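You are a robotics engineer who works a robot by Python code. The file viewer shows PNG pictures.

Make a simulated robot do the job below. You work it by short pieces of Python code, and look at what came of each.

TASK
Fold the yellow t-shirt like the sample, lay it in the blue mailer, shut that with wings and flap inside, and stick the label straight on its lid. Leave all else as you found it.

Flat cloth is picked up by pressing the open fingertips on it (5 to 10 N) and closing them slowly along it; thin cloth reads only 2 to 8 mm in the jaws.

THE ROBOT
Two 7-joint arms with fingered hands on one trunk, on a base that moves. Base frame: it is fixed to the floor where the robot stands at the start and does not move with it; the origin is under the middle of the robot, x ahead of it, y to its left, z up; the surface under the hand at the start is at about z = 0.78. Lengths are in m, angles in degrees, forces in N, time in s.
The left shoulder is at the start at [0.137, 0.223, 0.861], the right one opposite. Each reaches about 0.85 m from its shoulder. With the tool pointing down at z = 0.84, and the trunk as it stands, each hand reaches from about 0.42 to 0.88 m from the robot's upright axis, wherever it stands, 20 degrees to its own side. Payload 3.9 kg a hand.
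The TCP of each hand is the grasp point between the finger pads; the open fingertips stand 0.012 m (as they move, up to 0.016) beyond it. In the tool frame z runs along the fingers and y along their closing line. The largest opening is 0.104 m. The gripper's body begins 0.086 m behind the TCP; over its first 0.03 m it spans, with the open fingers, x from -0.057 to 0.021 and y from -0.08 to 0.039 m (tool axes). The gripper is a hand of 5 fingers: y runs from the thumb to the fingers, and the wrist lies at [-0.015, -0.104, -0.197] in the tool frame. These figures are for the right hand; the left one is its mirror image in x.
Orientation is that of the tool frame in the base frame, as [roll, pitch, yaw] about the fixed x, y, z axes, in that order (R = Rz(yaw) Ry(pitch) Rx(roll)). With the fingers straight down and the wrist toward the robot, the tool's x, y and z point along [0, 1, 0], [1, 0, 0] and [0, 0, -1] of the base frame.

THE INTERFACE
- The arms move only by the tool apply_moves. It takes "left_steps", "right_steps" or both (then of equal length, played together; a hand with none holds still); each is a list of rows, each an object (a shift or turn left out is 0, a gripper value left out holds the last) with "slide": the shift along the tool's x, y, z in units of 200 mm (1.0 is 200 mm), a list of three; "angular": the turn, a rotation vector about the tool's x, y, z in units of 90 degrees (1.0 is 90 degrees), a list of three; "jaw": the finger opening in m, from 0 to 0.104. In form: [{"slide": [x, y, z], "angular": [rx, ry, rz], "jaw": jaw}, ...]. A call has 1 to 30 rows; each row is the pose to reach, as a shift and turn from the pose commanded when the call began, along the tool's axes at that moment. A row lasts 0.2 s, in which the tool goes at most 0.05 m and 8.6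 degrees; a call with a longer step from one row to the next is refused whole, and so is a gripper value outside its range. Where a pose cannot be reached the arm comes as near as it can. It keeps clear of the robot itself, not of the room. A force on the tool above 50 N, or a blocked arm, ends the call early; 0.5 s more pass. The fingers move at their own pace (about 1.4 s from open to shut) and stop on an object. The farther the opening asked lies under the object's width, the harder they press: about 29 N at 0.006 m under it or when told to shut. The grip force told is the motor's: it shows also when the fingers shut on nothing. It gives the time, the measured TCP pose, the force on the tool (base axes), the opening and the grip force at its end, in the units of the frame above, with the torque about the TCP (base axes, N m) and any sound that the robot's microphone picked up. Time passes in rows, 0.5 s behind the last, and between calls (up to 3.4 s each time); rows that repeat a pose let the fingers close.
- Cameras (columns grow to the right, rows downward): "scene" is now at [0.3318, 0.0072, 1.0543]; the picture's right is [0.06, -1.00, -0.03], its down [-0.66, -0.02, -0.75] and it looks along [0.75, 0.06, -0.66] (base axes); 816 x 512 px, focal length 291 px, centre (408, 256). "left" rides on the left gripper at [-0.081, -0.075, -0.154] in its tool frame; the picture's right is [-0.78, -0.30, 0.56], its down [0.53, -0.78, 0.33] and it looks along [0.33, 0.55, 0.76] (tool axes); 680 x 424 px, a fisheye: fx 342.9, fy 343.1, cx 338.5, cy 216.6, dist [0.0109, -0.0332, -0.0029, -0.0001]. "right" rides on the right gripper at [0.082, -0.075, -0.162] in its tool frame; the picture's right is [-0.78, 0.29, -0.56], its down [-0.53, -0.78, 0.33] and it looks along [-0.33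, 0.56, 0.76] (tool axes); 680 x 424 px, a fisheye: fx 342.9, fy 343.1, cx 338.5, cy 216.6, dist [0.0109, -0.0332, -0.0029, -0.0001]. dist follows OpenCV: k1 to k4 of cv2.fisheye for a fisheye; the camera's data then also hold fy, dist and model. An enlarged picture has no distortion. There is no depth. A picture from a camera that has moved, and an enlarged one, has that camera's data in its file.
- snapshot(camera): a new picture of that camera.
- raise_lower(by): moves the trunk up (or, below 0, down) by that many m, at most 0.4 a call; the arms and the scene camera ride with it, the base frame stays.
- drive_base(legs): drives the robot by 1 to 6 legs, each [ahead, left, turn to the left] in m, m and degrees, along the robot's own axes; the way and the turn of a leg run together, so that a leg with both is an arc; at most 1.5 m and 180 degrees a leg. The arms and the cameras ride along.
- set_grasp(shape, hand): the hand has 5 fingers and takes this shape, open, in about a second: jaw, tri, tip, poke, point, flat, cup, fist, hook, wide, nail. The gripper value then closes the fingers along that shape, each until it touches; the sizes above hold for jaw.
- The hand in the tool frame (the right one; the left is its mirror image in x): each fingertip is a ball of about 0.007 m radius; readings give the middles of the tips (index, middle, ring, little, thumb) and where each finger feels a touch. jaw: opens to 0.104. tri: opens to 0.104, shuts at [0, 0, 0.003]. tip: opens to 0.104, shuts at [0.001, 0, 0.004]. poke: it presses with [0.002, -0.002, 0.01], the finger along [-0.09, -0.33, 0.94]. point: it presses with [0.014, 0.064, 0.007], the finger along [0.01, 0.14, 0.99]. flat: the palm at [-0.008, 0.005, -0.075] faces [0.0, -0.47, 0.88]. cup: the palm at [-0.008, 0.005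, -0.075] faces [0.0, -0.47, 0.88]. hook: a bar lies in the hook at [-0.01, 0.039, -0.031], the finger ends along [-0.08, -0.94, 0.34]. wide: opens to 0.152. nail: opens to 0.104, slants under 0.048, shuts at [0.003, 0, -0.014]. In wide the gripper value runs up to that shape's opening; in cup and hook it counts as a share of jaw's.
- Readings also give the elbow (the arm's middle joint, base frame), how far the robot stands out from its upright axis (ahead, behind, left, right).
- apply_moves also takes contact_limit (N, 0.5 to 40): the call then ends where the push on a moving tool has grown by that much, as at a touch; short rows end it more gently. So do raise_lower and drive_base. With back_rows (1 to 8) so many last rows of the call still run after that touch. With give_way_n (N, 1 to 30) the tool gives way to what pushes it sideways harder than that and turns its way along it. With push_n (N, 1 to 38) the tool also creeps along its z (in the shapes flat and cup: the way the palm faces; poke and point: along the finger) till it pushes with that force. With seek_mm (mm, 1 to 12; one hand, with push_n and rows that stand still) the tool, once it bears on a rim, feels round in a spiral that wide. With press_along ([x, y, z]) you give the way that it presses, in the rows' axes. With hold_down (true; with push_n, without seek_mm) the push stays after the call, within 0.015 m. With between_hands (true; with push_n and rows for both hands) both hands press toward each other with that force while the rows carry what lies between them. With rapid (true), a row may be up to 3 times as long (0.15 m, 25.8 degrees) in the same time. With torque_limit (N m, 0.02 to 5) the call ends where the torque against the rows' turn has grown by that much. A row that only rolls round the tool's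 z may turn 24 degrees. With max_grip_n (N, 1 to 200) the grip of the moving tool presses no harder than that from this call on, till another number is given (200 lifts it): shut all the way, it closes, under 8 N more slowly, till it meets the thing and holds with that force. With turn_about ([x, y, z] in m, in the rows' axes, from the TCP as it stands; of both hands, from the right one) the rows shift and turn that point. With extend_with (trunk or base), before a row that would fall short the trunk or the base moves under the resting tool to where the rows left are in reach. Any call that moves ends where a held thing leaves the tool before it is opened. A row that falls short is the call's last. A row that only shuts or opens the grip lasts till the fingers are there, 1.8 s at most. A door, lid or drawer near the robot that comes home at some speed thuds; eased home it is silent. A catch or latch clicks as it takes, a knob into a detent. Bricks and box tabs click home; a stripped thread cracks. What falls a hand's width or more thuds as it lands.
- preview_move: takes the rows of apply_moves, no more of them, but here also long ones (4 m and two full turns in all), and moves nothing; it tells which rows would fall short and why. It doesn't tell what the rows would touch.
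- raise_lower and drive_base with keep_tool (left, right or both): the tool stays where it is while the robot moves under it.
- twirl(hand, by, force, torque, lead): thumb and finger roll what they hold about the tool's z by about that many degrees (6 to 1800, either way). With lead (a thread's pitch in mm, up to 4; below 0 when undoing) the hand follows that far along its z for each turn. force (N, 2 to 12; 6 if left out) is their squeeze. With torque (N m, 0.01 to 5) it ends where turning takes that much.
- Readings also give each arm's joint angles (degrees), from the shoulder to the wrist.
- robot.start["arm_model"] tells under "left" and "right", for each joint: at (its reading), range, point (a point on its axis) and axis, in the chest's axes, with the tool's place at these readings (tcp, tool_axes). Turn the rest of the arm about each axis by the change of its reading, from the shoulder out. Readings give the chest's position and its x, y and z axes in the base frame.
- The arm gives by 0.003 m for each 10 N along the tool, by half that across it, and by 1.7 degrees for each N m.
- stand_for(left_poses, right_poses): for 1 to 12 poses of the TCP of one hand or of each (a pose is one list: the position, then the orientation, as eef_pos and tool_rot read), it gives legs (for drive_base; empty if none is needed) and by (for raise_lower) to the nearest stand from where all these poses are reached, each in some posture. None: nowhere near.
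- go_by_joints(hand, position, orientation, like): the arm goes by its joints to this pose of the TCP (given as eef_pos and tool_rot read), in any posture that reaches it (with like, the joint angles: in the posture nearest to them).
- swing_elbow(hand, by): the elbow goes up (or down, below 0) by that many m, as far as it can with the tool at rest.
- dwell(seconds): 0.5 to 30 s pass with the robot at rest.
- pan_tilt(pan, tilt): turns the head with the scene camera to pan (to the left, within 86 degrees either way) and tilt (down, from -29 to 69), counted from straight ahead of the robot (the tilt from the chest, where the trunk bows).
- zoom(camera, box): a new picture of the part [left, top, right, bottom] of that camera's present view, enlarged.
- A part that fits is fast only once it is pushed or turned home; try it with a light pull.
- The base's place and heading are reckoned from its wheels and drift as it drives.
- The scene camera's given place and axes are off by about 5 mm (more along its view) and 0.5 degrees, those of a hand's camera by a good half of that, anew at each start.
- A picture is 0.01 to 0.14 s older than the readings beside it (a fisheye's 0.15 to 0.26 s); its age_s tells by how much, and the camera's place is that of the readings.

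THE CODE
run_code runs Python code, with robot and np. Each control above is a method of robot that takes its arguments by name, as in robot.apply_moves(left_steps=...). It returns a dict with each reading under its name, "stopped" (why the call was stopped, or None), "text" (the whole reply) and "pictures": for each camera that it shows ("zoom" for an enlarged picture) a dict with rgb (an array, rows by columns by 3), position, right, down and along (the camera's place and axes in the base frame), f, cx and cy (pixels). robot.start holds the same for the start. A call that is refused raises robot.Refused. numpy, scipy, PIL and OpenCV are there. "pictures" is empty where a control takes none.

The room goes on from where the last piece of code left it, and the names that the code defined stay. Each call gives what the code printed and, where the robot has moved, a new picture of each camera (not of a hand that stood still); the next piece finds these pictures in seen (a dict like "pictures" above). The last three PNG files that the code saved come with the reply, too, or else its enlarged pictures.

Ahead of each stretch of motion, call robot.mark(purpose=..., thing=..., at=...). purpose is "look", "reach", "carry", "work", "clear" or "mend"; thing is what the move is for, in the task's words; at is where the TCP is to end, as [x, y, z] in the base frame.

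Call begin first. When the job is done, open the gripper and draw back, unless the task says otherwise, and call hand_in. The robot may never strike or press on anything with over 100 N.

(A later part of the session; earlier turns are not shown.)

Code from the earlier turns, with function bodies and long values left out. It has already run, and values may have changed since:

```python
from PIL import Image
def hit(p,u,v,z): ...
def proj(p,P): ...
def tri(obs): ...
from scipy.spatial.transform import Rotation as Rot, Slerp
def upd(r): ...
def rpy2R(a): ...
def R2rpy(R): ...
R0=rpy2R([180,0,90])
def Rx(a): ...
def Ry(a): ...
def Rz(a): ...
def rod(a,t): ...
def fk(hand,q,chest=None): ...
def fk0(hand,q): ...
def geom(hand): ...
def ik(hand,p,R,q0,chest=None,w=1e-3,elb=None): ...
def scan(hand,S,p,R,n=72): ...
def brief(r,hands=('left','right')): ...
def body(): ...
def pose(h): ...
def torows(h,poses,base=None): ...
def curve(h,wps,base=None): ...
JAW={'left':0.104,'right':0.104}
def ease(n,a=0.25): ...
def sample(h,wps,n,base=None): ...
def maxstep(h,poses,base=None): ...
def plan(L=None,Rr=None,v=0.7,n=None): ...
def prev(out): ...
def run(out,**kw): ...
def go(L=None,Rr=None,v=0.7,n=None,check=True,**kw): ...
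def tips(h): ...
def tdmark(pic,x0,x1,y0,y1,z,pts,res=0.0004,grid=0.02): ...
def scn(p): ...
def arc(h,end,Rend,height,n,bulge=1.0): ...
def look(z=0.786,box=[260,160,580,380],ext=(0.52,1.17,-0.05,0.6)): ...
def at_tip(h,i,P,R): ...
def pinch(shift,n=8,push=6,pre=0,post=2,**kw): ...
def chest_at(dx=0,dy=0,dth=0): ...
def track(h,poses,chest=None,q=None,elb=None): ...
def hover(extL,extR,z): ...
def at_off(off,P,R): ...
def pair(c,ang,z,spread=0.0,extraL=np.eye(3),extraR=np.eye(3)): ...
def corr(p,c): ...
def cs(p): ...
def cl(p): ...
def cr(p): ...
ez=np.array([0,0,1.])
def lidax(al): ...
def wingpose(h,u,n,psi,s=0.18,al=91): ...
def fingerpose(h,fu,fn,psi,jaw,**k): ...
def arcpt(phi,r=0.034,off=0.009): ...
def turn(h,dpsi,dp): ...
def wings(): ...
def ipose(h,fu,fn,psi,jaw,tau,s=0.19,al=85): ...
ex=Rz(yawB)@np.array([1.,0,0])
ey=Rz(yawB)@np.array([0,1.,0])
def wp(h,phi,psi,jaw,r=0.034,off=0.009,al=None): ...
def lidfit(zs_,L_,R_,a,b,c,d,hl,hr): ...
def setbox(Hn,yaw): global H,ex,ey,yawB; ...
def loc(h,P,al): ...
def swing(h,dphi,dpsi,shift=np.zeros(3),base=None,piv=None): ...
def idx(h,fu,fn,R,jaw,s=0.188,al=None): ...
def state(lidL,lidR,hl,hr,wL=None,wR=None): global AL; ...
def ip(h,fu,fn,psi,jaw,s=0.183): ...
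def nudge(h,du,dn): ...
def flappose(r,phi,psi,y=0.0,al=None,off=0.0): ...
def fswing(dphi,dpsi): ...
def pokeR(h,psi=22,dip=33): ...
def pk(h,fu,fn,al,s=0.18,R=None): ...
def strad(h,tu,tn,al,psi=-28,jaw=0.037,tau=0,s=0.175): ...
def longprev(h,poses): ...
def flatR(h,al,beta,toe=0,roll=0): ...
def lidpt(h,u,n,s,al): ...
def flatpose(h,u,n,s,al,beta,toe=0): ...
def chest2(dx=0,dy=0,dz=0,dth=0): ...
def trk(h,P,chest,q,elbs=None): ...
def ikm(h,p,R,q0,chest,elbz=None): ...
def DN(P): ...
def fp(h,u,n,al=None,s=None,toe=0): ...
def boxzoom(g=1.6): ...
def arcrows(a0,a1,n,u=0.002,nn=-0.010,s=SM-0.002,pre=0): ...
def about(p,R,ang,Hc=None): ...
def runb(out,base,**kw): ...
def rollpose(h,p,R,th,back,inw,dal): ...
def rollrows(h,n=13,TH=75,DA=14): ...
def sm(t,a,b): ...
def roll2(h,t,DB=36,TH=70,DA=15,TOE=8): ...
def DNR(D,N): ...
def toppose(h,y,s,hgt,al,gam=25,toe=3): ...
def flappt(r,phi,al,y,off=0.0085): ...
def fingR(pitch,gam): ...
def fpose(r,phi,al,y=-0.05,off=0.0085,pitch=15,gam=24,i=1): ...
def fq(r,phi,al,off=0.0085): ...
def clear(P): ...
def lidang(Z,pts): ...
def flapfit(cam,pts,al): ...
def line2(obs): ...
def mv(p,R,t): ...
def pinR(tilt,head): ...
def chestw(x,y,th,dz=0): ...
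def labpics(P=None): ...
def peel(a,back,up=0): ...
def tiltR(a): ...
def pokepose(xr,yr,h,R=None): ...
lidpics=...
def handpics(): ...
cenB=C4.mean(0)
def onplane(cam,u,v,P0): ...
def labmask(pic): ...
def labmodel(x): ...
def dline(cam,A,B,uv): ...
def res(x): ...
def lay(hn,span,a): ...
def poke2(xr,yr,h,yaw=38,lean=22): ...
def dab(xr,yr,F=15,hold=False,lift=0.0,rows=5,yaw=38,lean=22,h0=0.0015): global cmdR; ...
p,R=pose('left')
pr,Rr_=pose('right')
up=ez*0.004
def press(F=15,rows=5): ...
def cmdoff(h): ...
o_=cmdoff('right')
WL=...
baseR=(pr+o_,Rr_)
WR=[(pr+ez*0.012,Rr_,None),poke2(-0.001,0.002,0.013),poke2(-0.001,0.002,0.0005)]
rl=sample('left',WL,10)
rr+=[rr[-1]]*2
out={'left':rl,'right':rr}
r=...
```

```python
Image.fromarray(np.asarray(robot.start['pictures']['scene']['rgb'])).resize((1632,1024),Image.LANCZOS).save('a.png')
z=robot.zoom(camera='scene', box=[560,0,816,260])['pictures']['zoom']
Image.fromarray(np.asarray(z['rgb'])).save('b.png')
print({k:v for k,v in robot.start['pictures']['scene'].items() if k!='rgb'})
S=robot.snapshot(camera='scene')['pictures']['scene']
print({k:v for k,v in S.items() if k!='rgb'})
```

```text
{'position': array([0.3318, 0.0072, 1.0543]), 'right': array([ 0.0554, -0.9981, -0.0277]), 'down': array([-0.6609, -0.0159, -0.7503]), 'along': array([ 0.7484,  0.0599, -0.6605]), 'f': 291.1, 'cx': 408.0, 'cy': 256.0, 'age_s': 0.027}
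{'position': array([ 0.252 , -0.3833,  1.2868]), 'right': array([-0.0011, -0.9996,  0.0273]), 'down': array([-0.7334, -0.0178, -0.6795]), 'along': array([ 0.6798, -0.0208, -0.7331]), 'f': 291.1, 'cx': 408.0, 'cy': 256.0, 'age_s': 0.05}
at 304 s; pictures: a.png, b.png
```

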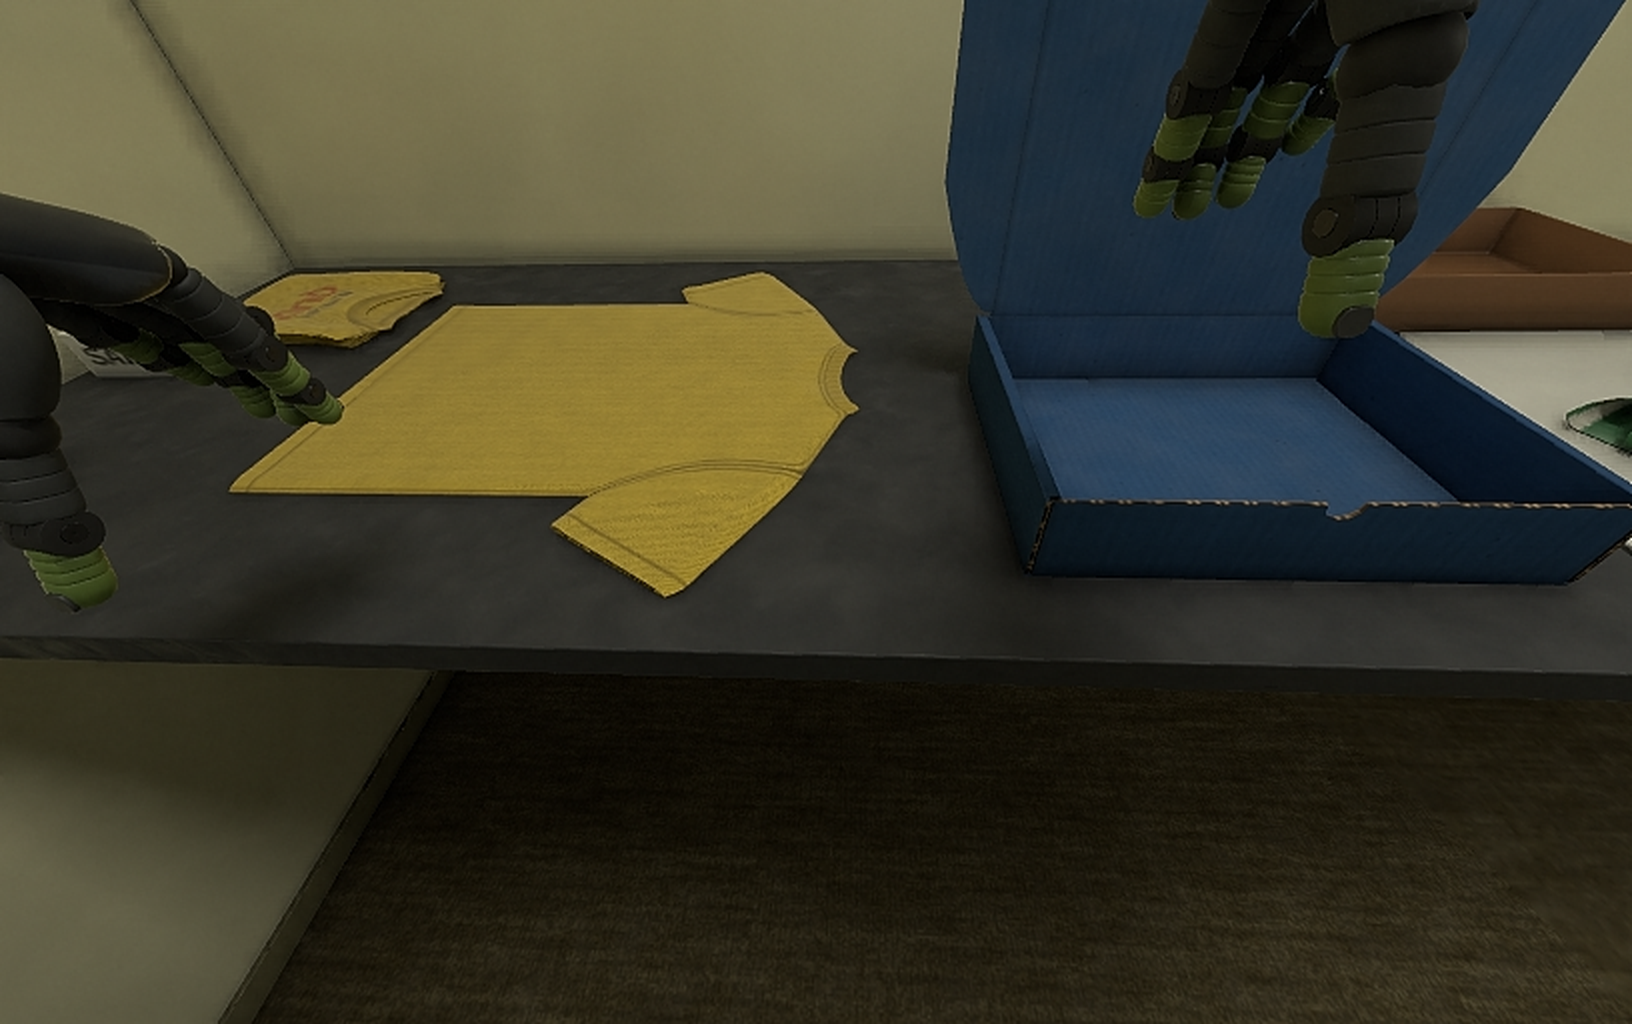

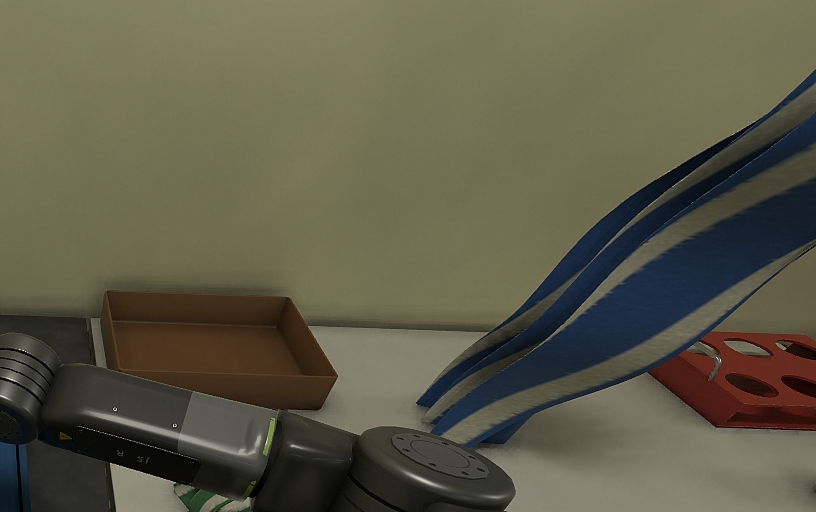

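```python
pr,Rr_=pose('right'); o_=cmdoff('right'); baseR=(pr+o_,Rr_)
WR=[(pr+ez*0.012,Rr_,None),poke2(-0.040,0.002,0.013),poke2(-0.040,0.002,0.0)]
out={'right':sample('right',WR,8,base=baseR)}
for p in out['right']: print(np.round(p[0],4))
pv=robot.preview_move(right_steps=torows('right',out['right'],baseR))
print(pv['text'][:900])
```

```text
[ 0.7072 -0.2471  0.8491]
[ 0.7074 -0.2468  0.8614]
[ 0.7065 -0.2468  0.8658]
[ 0.6947 -0.2474  0.8665]
[ 0.6781 -0.2484  0.8669]
[ 0.668  -0.2489  0.8671]
[ 0.6677 -0.249   0.8602]
[ 0.6677 -0.249   0.8541]
every row is in reach
right fingertips at the last pose, as now bent (base frame): [[0.666, -0.247, 0.851], [0.671, -0.275, 0.894], [0.679, -0.292, 0.896], [0.684, -0.304, 0.898], [0.662, -0.262, 0.893]]
at 304 s; pictures: scene
```

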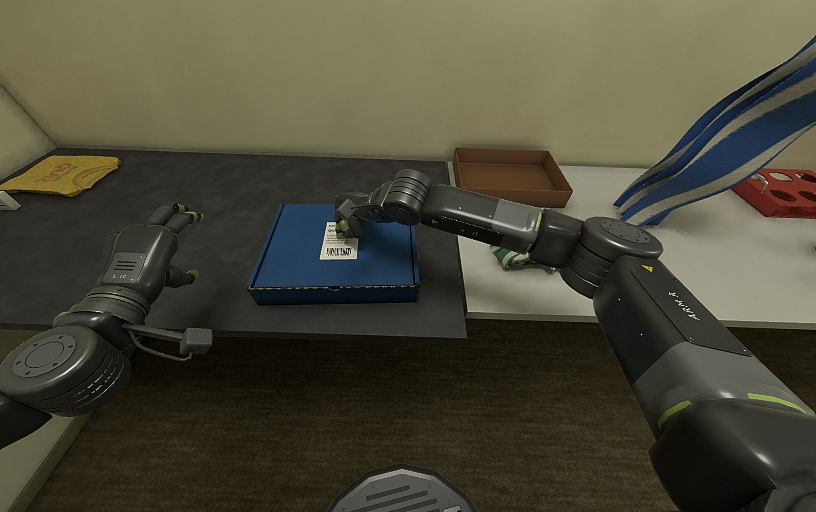

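```python
robot.mark(purpose='work',thing='label',at=[0.668,-0.249,0.854])
runb(out,{'right':baseR})
press()
zs=lidpics()
```

```text
t 305.7 stopped: None
  right [0.6673, -0.2493, 0.8542] [167.5, -17.5, 129.6] F [0.0, 0.3, 0.0] gap 0.0 grip 0.0 elb [0.508, -0.683, 1.0] q [80.6, 28.7, -79.7, 95.4, -129.0, 46.6, -125.4]
  * right joints allow a turn about the tool's z of: [150.0, -20.0]
t 307.3 stopped: None
  right [0.6678, -0.2485, 0.8522] [166.8, -17.6, 129.9] F [0.4, -1.0, 14.0] gap 0.0 grip 0.1 elb [0.507, -0.683, 0.997] q [80.0, 28.7, -79.7, 95.1, -130.0, 45.6, -125.3]
  * left_mean force: [0.46, 0.7, -0.52]
  * right_mean force: [0.58, -1.08, 11.93]
  * right_touch: [[-0.0033, 0.0017, 0.0095], -, -, -, -]
  * right joints allow a turn about the tool's z of: [150.0, -20.0]
[ 0.666  -0.2472  0.8506]
at 307 s; pictures: scene, right, a.png
```

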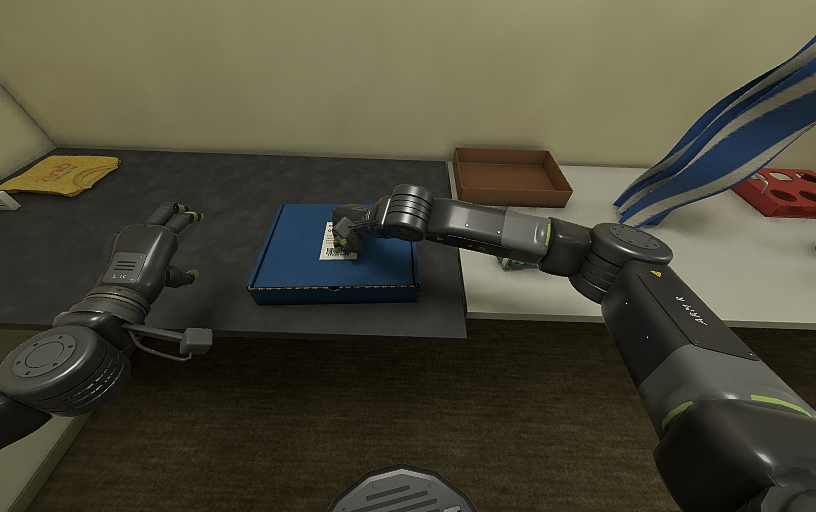

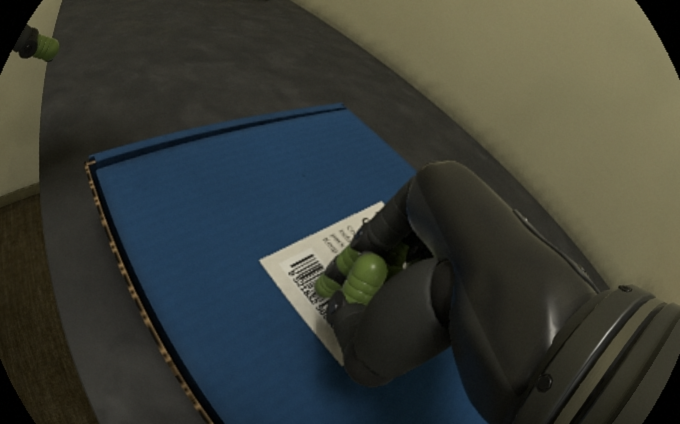

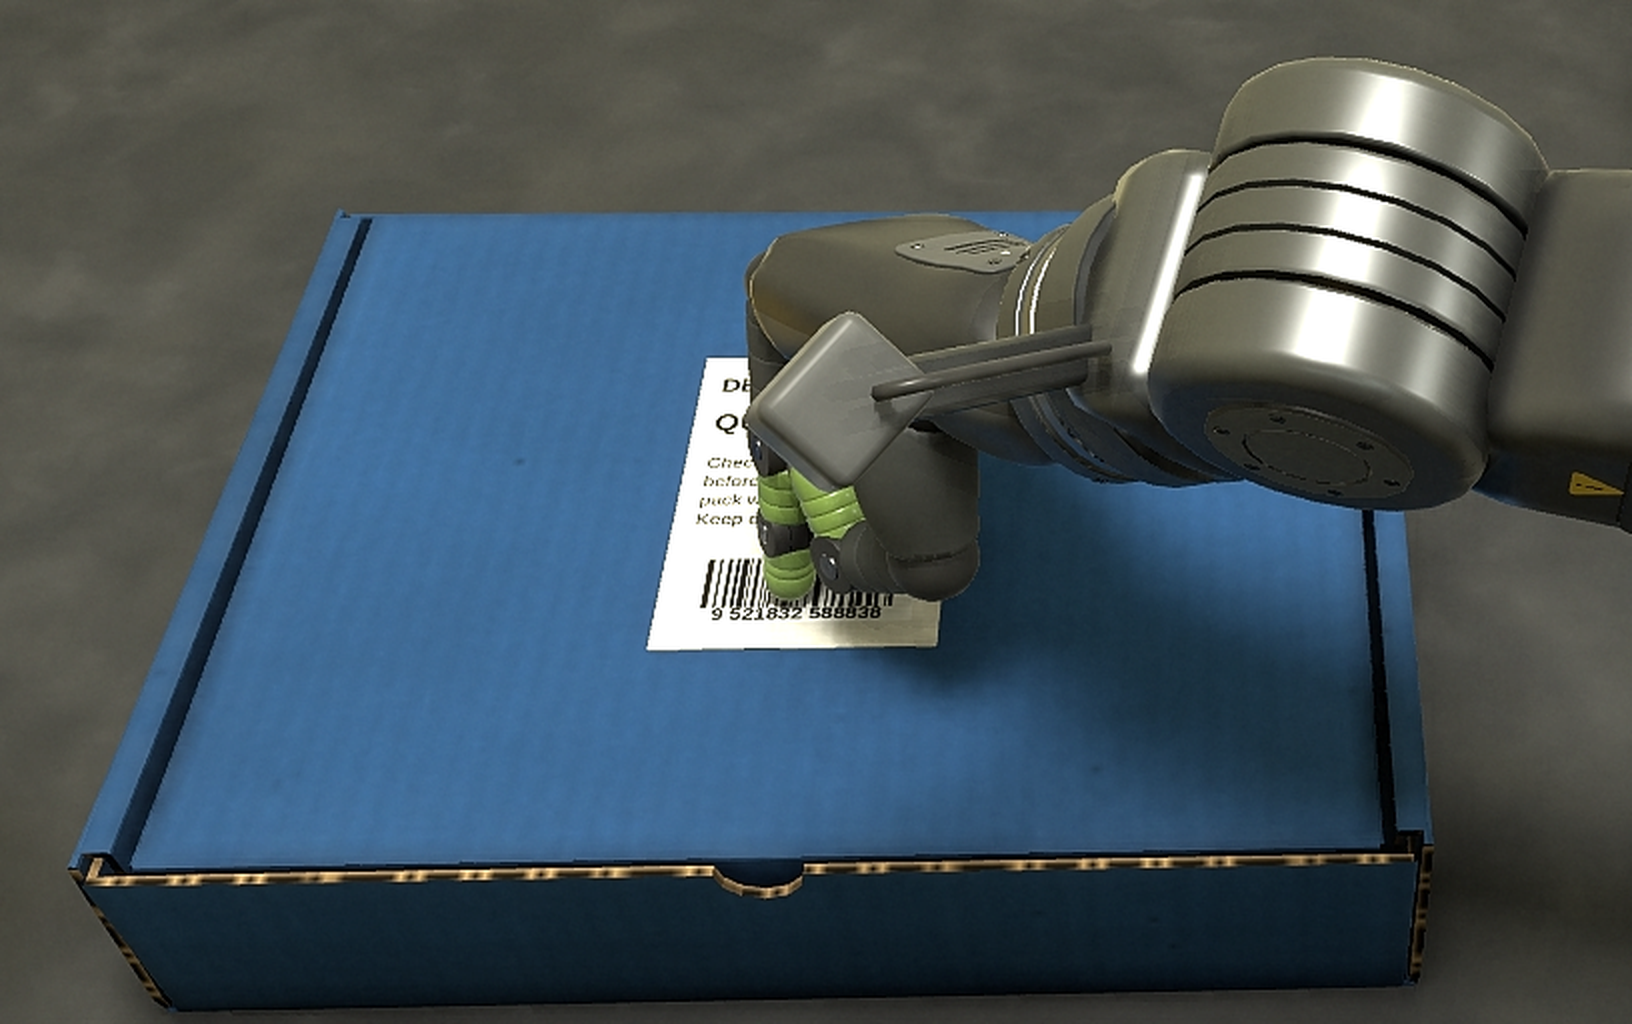

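```python
S=robot.snapshot(camera='scene')['pictures']['scene']
print(hit(cs(S),640,222,0.78), hit(cs(S),618,205,0.78))
pr,Rr_=pose('right'); o_=cmdoff('right'); baseR=(pr+o_,Rr_)
Rend=Rot.from_rotvec(ex*np.radians(12)).as_matrix()@Rz(26)@R0
WR=[(pr+ez*0.03,Rr_,None),(pr+np.array([-0.02,-0.04,0.09]),Rr_,None),(np.array([0.60,-0.44,0.98]),Rend,None)]
out={'right':sample('right',WR,10,base=baseR)}
for p in out['right']: print(np.round(p[0],4))
pv=robot.preview_move(right_steps=torows('right',out['right'],baseR))
print(pv['text'][:900])
```

```text
[ 0.8557 -1.0438  0.78  ] [ 0.9315 -1.0194  0.78  ]
[ 0.6679 -0.2487  0.855 ]
[ 0.6678 -0.2485  0.88  ]
[ 0.6623 -0.2587  0.9116]
[ 0.6507 -0.282   0.9377]
[ 0.641  -0.3055  0.9513]
[ 0.6313 -0.3324  0.9625]
[ 0.6215 -0.3631  0.9715]
[ 0.6114 -0.3976  0.9775]
[ 0.6037 -0.426   0.9797]
[ 0.6  -0.44  0.98]
every row is in reach
right fingertips at the last pose, as now bent (base frame): [[0.599, -0.438, 0.98], [0.602, -0.458, 1.026], [0.606, -0.475, 1.03], [0.61, -0.488, 1.034], [0.595, -0.444, 1.023]]
at 307 s; pictures: scene
```

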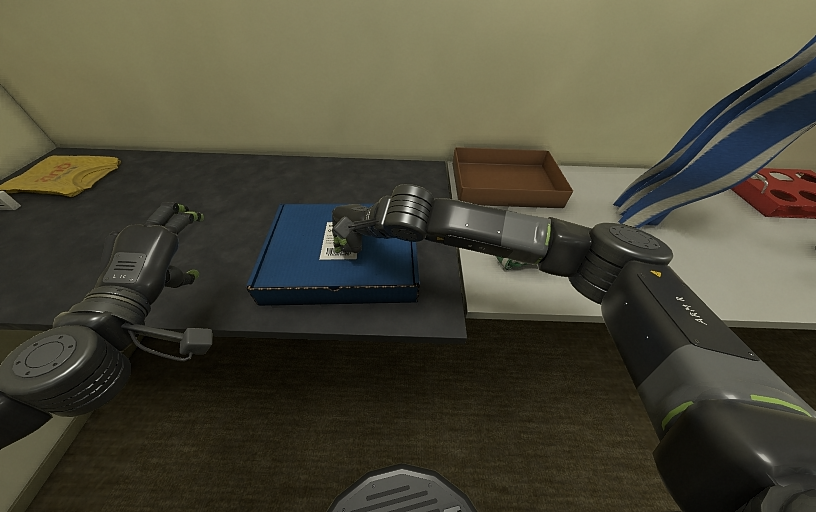

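```python
robot.mark(purpose='clear',thing='label',at=[0.60,-0.44,0.98])
runb(out,{'right':baseR})
r=robot.set_grasp(shape='jaw',hand='right'); brief(r,('right','left'))
zs=lidpics()
```

```text
t 309.9 stopped: None
  right [0.6004, -0.4392, 0.9821] [175.6, -10.6, 116.6] F [0.0, 0.0, -0.2] gap 0.0 grip 0.1 elb [0.447, -0.821, 1.084] q [95.9, 56.5, -71.1, 123.9, -108.8, 73.0, -121.7]
  * right joints allow a turn about the tool's z of: [330.0, -30.0]
t 310.8 stopped: None
  right [0.6006, -0.4391, 0.9819] [175.6, -10.5, 116.6] F [0.0, -0.1, -0.1] gap 0.094 grip 0.1 elb [0.447, -0.821, 1.084] q [95.9, 56.4, -71.1, 123.8, -108.8, 73.0, -121.8]
  left [0.5752, -0.0407, 0.9496] [129.1, -8.8, 95.1] F [0.4, 0.9, -0.3] gap 0.079 grip 0.0 elb [0.137, 0.155, 1.03] q [65.9, 74.3, -75.2, 133.7, -18.4, -52.6, 86.6]
at 311 s; pictures: scene, right, a.png
```

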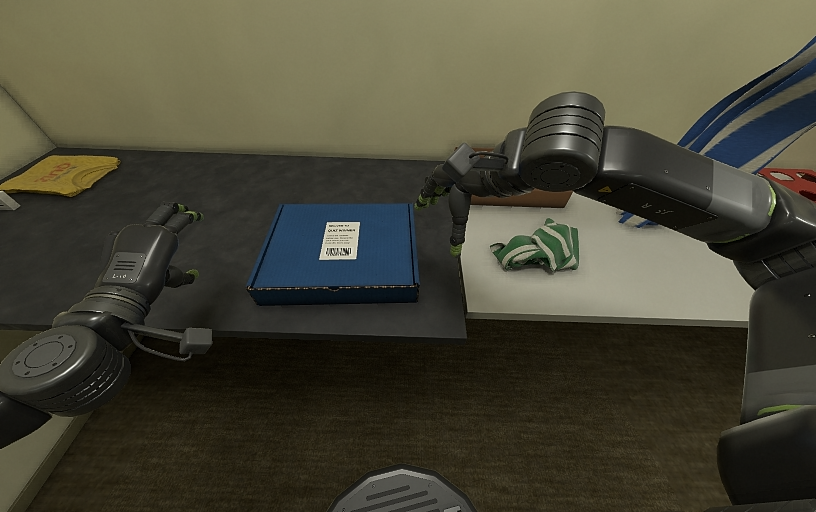

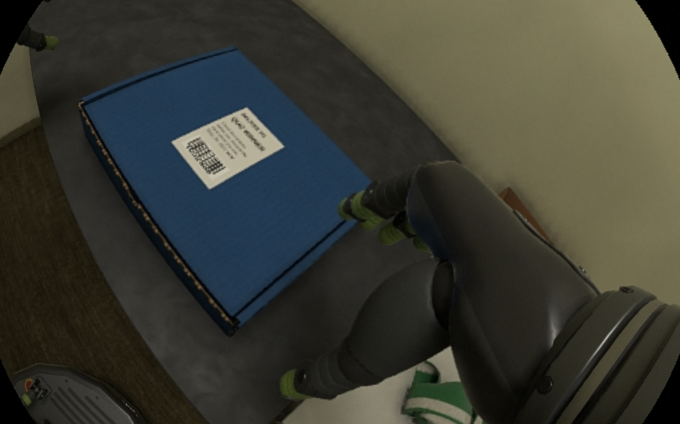

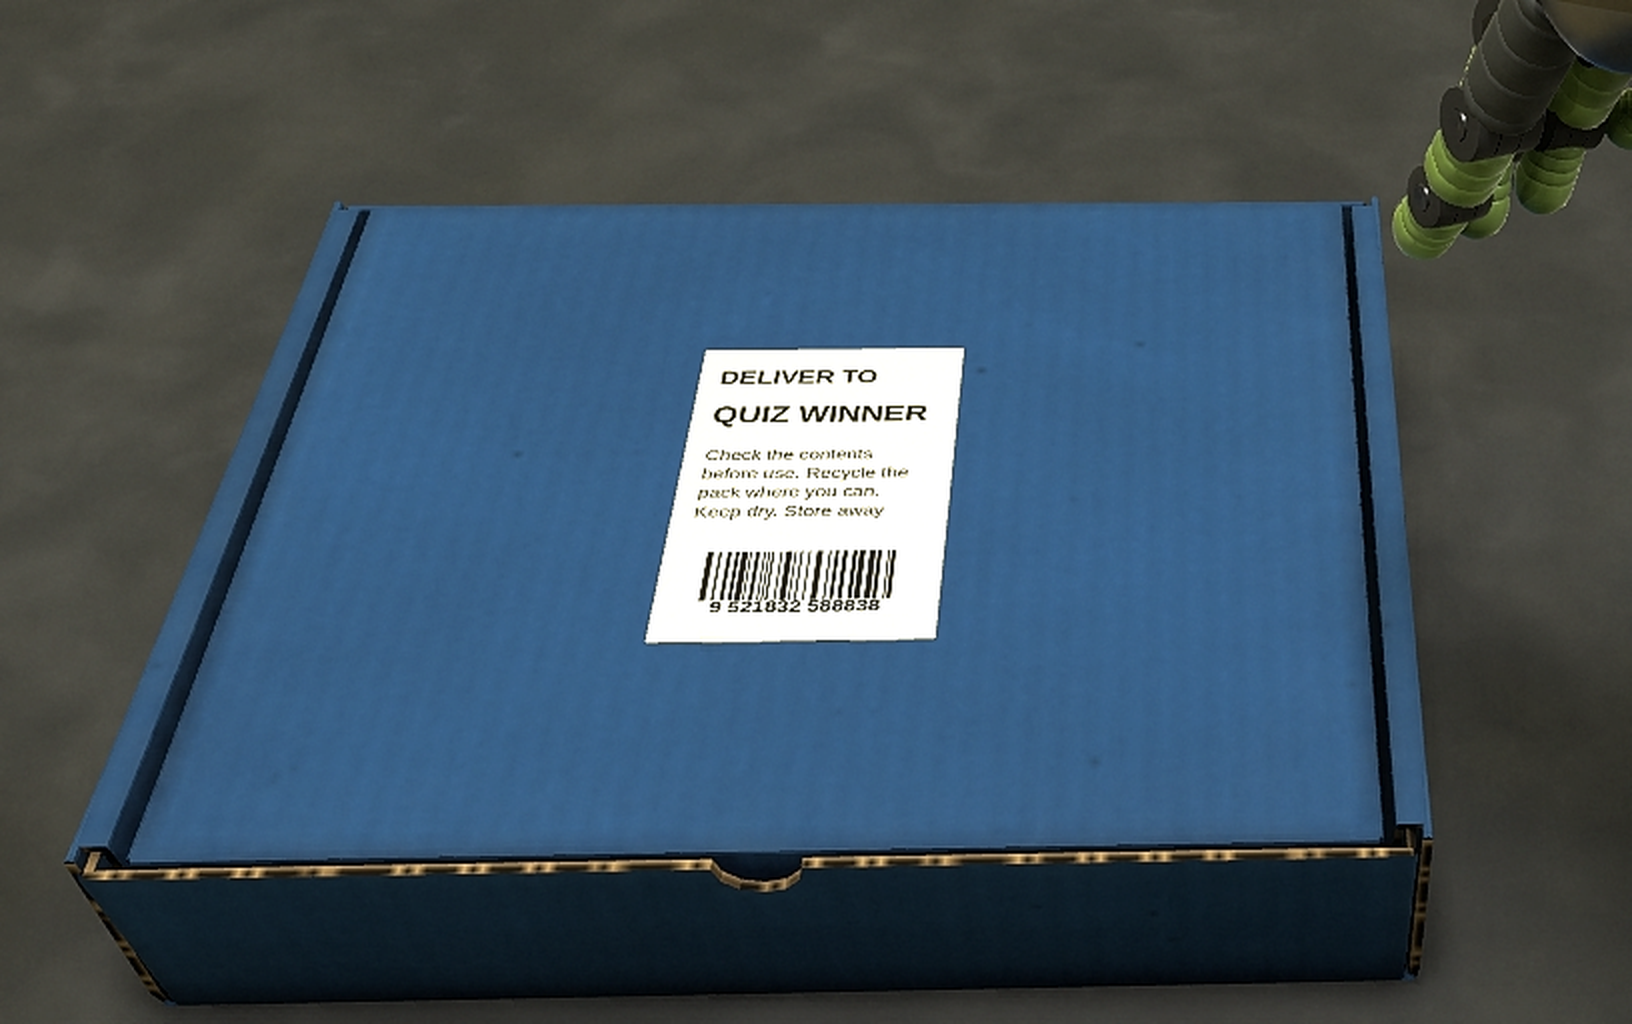

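```python
import cv2
c=cs(zs); im=np.asarray(zs['rgb']).astype(int)
m=(im.min(2)>130).astype(np.uint8)
cn=max(cv2.findContours(m,cv2.RETR_EXTERNAL,cv2.CHAIN_APPROX_NONE)[0],key=cv2.contourArea)
P=np.array([hit(c,u,v,0.845)[:2] for u,v in cn[:,0,:]])
rect=cv2.minAreaRect((P*1000).astype(np.float32)); print('label',rect)
sx=im.shape[1]/1632; sy=im.shape[0]/1024
cor={k:hit(c,u*sx,v*sy,0.845) for k,(u,v) in dict(fl=(370,208),fr=(1343,204),nl=(128,862),nr=(1384,840)).items()}
for k,v in cor.items(): print(k,np.round(v,4))
ang=lambda a,b: np.degrees(np.arctan2(*(b-a)[[1,0]]))
print('lid sides',ang(cor['nl'],cor['fl']),ang(cor['nr'],cor['fr']),'front/back',ang(cor['nr'],cor['nl'])-90,ang(cor['fr'],cor['fl'])-90, 'centre',np.mean(list(cor.values()),0))
z=robot.zoom(camera='right', box=[150,90,310,205])['pictures']['zoom']; Image.fromarray(np.asarray(z['rgb'])).save('a.png')
L=robot.snapshot(camera='left')['pictures']['left']; Image.fromarray(np.asarray(L['rgb'])).point(lambda v:min(255,int(v*1.3))).resize((1360,848)).save('b.png')
z=robot.zoom(camera='scene', box=[0,120,200,245])['pictures']['zoom']; Image.fromarray(np.asarray(z['rgb'])).save('c.png')
```

```text
label ((701.3779907226562, -246.78260803222656), (116.70330810546875, 76.11306762695312), 2.5158023834228516)
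fl [ 0.8229 -0.0893  0.845 ]
fr [ 0.8339 -0.3962  0.845 ]
nl [ 0.5689 -0.103   0.845 ]
nr [ 0.58   -0.4053  0.845 ]
lid sides 3.10358570062008 2.0554226107561044 front/back 2.114866071077685 2.0530273172466877 centre [ 0.7014 -0.2484  0.845 ]
at 311 s; pictures: a.png, b.png, c.png
```

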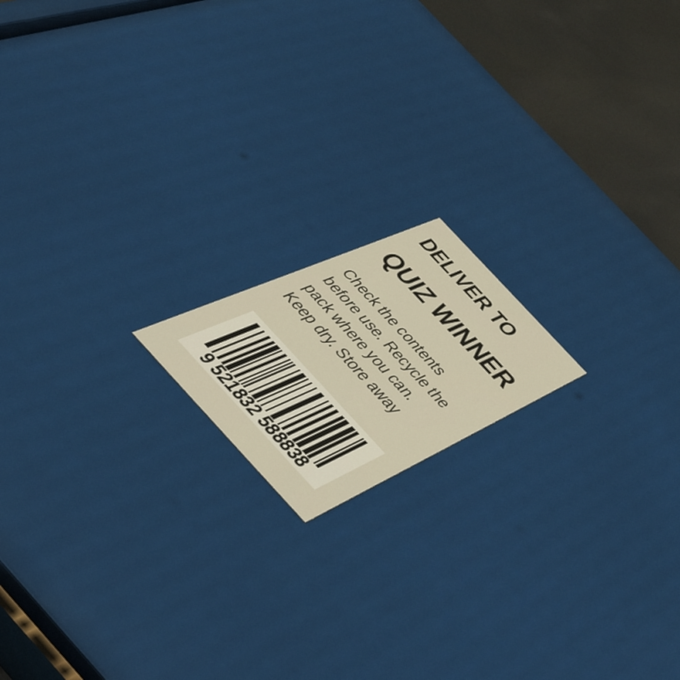

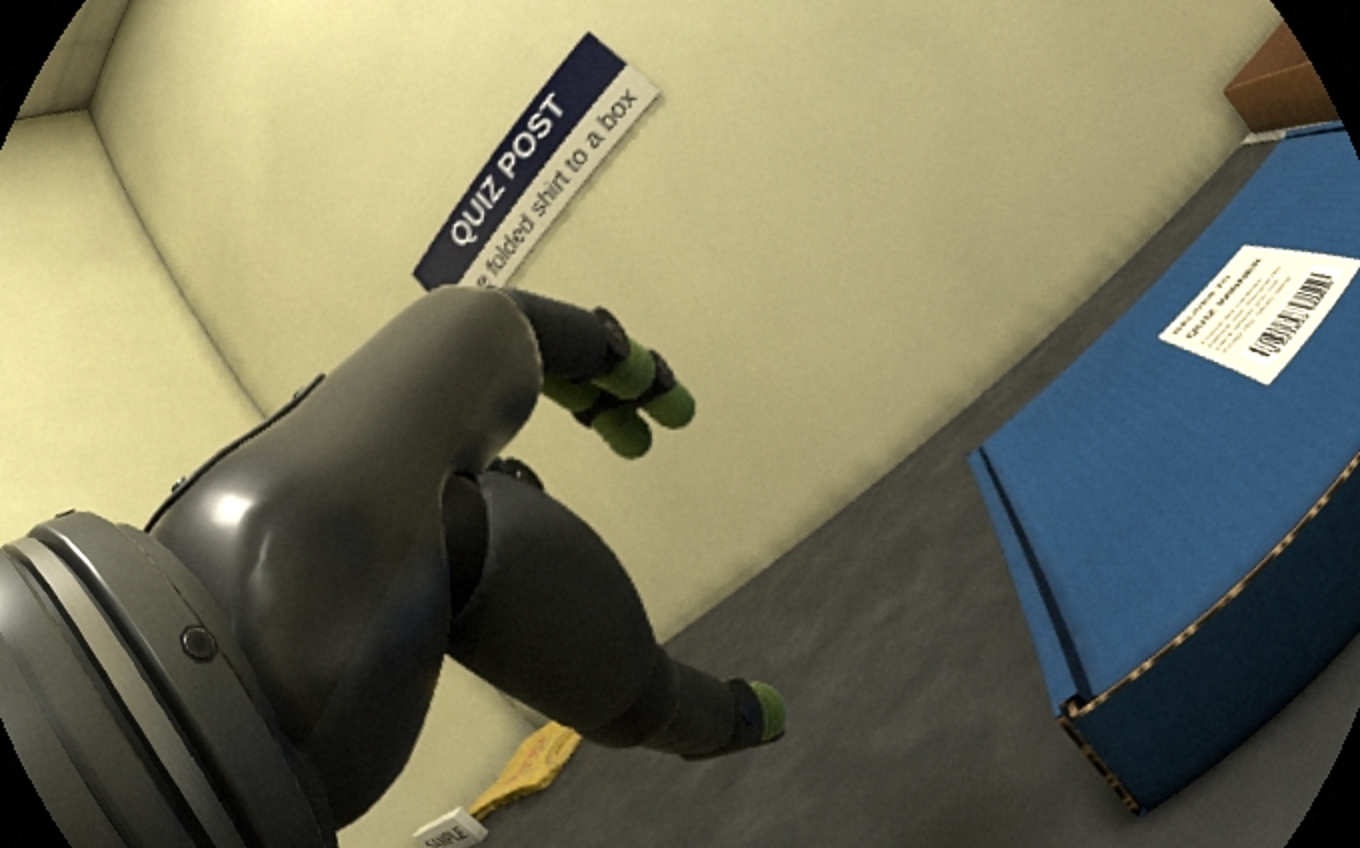

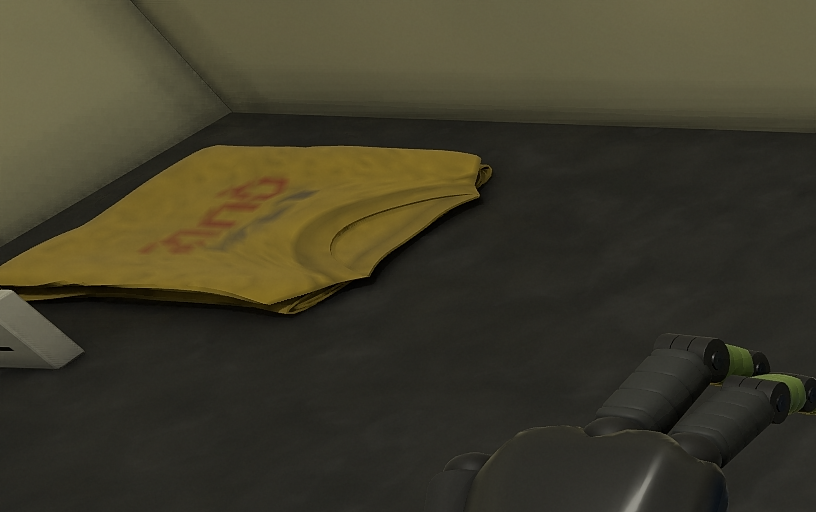

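Request:
hand_in()

```text
Handed in.
```

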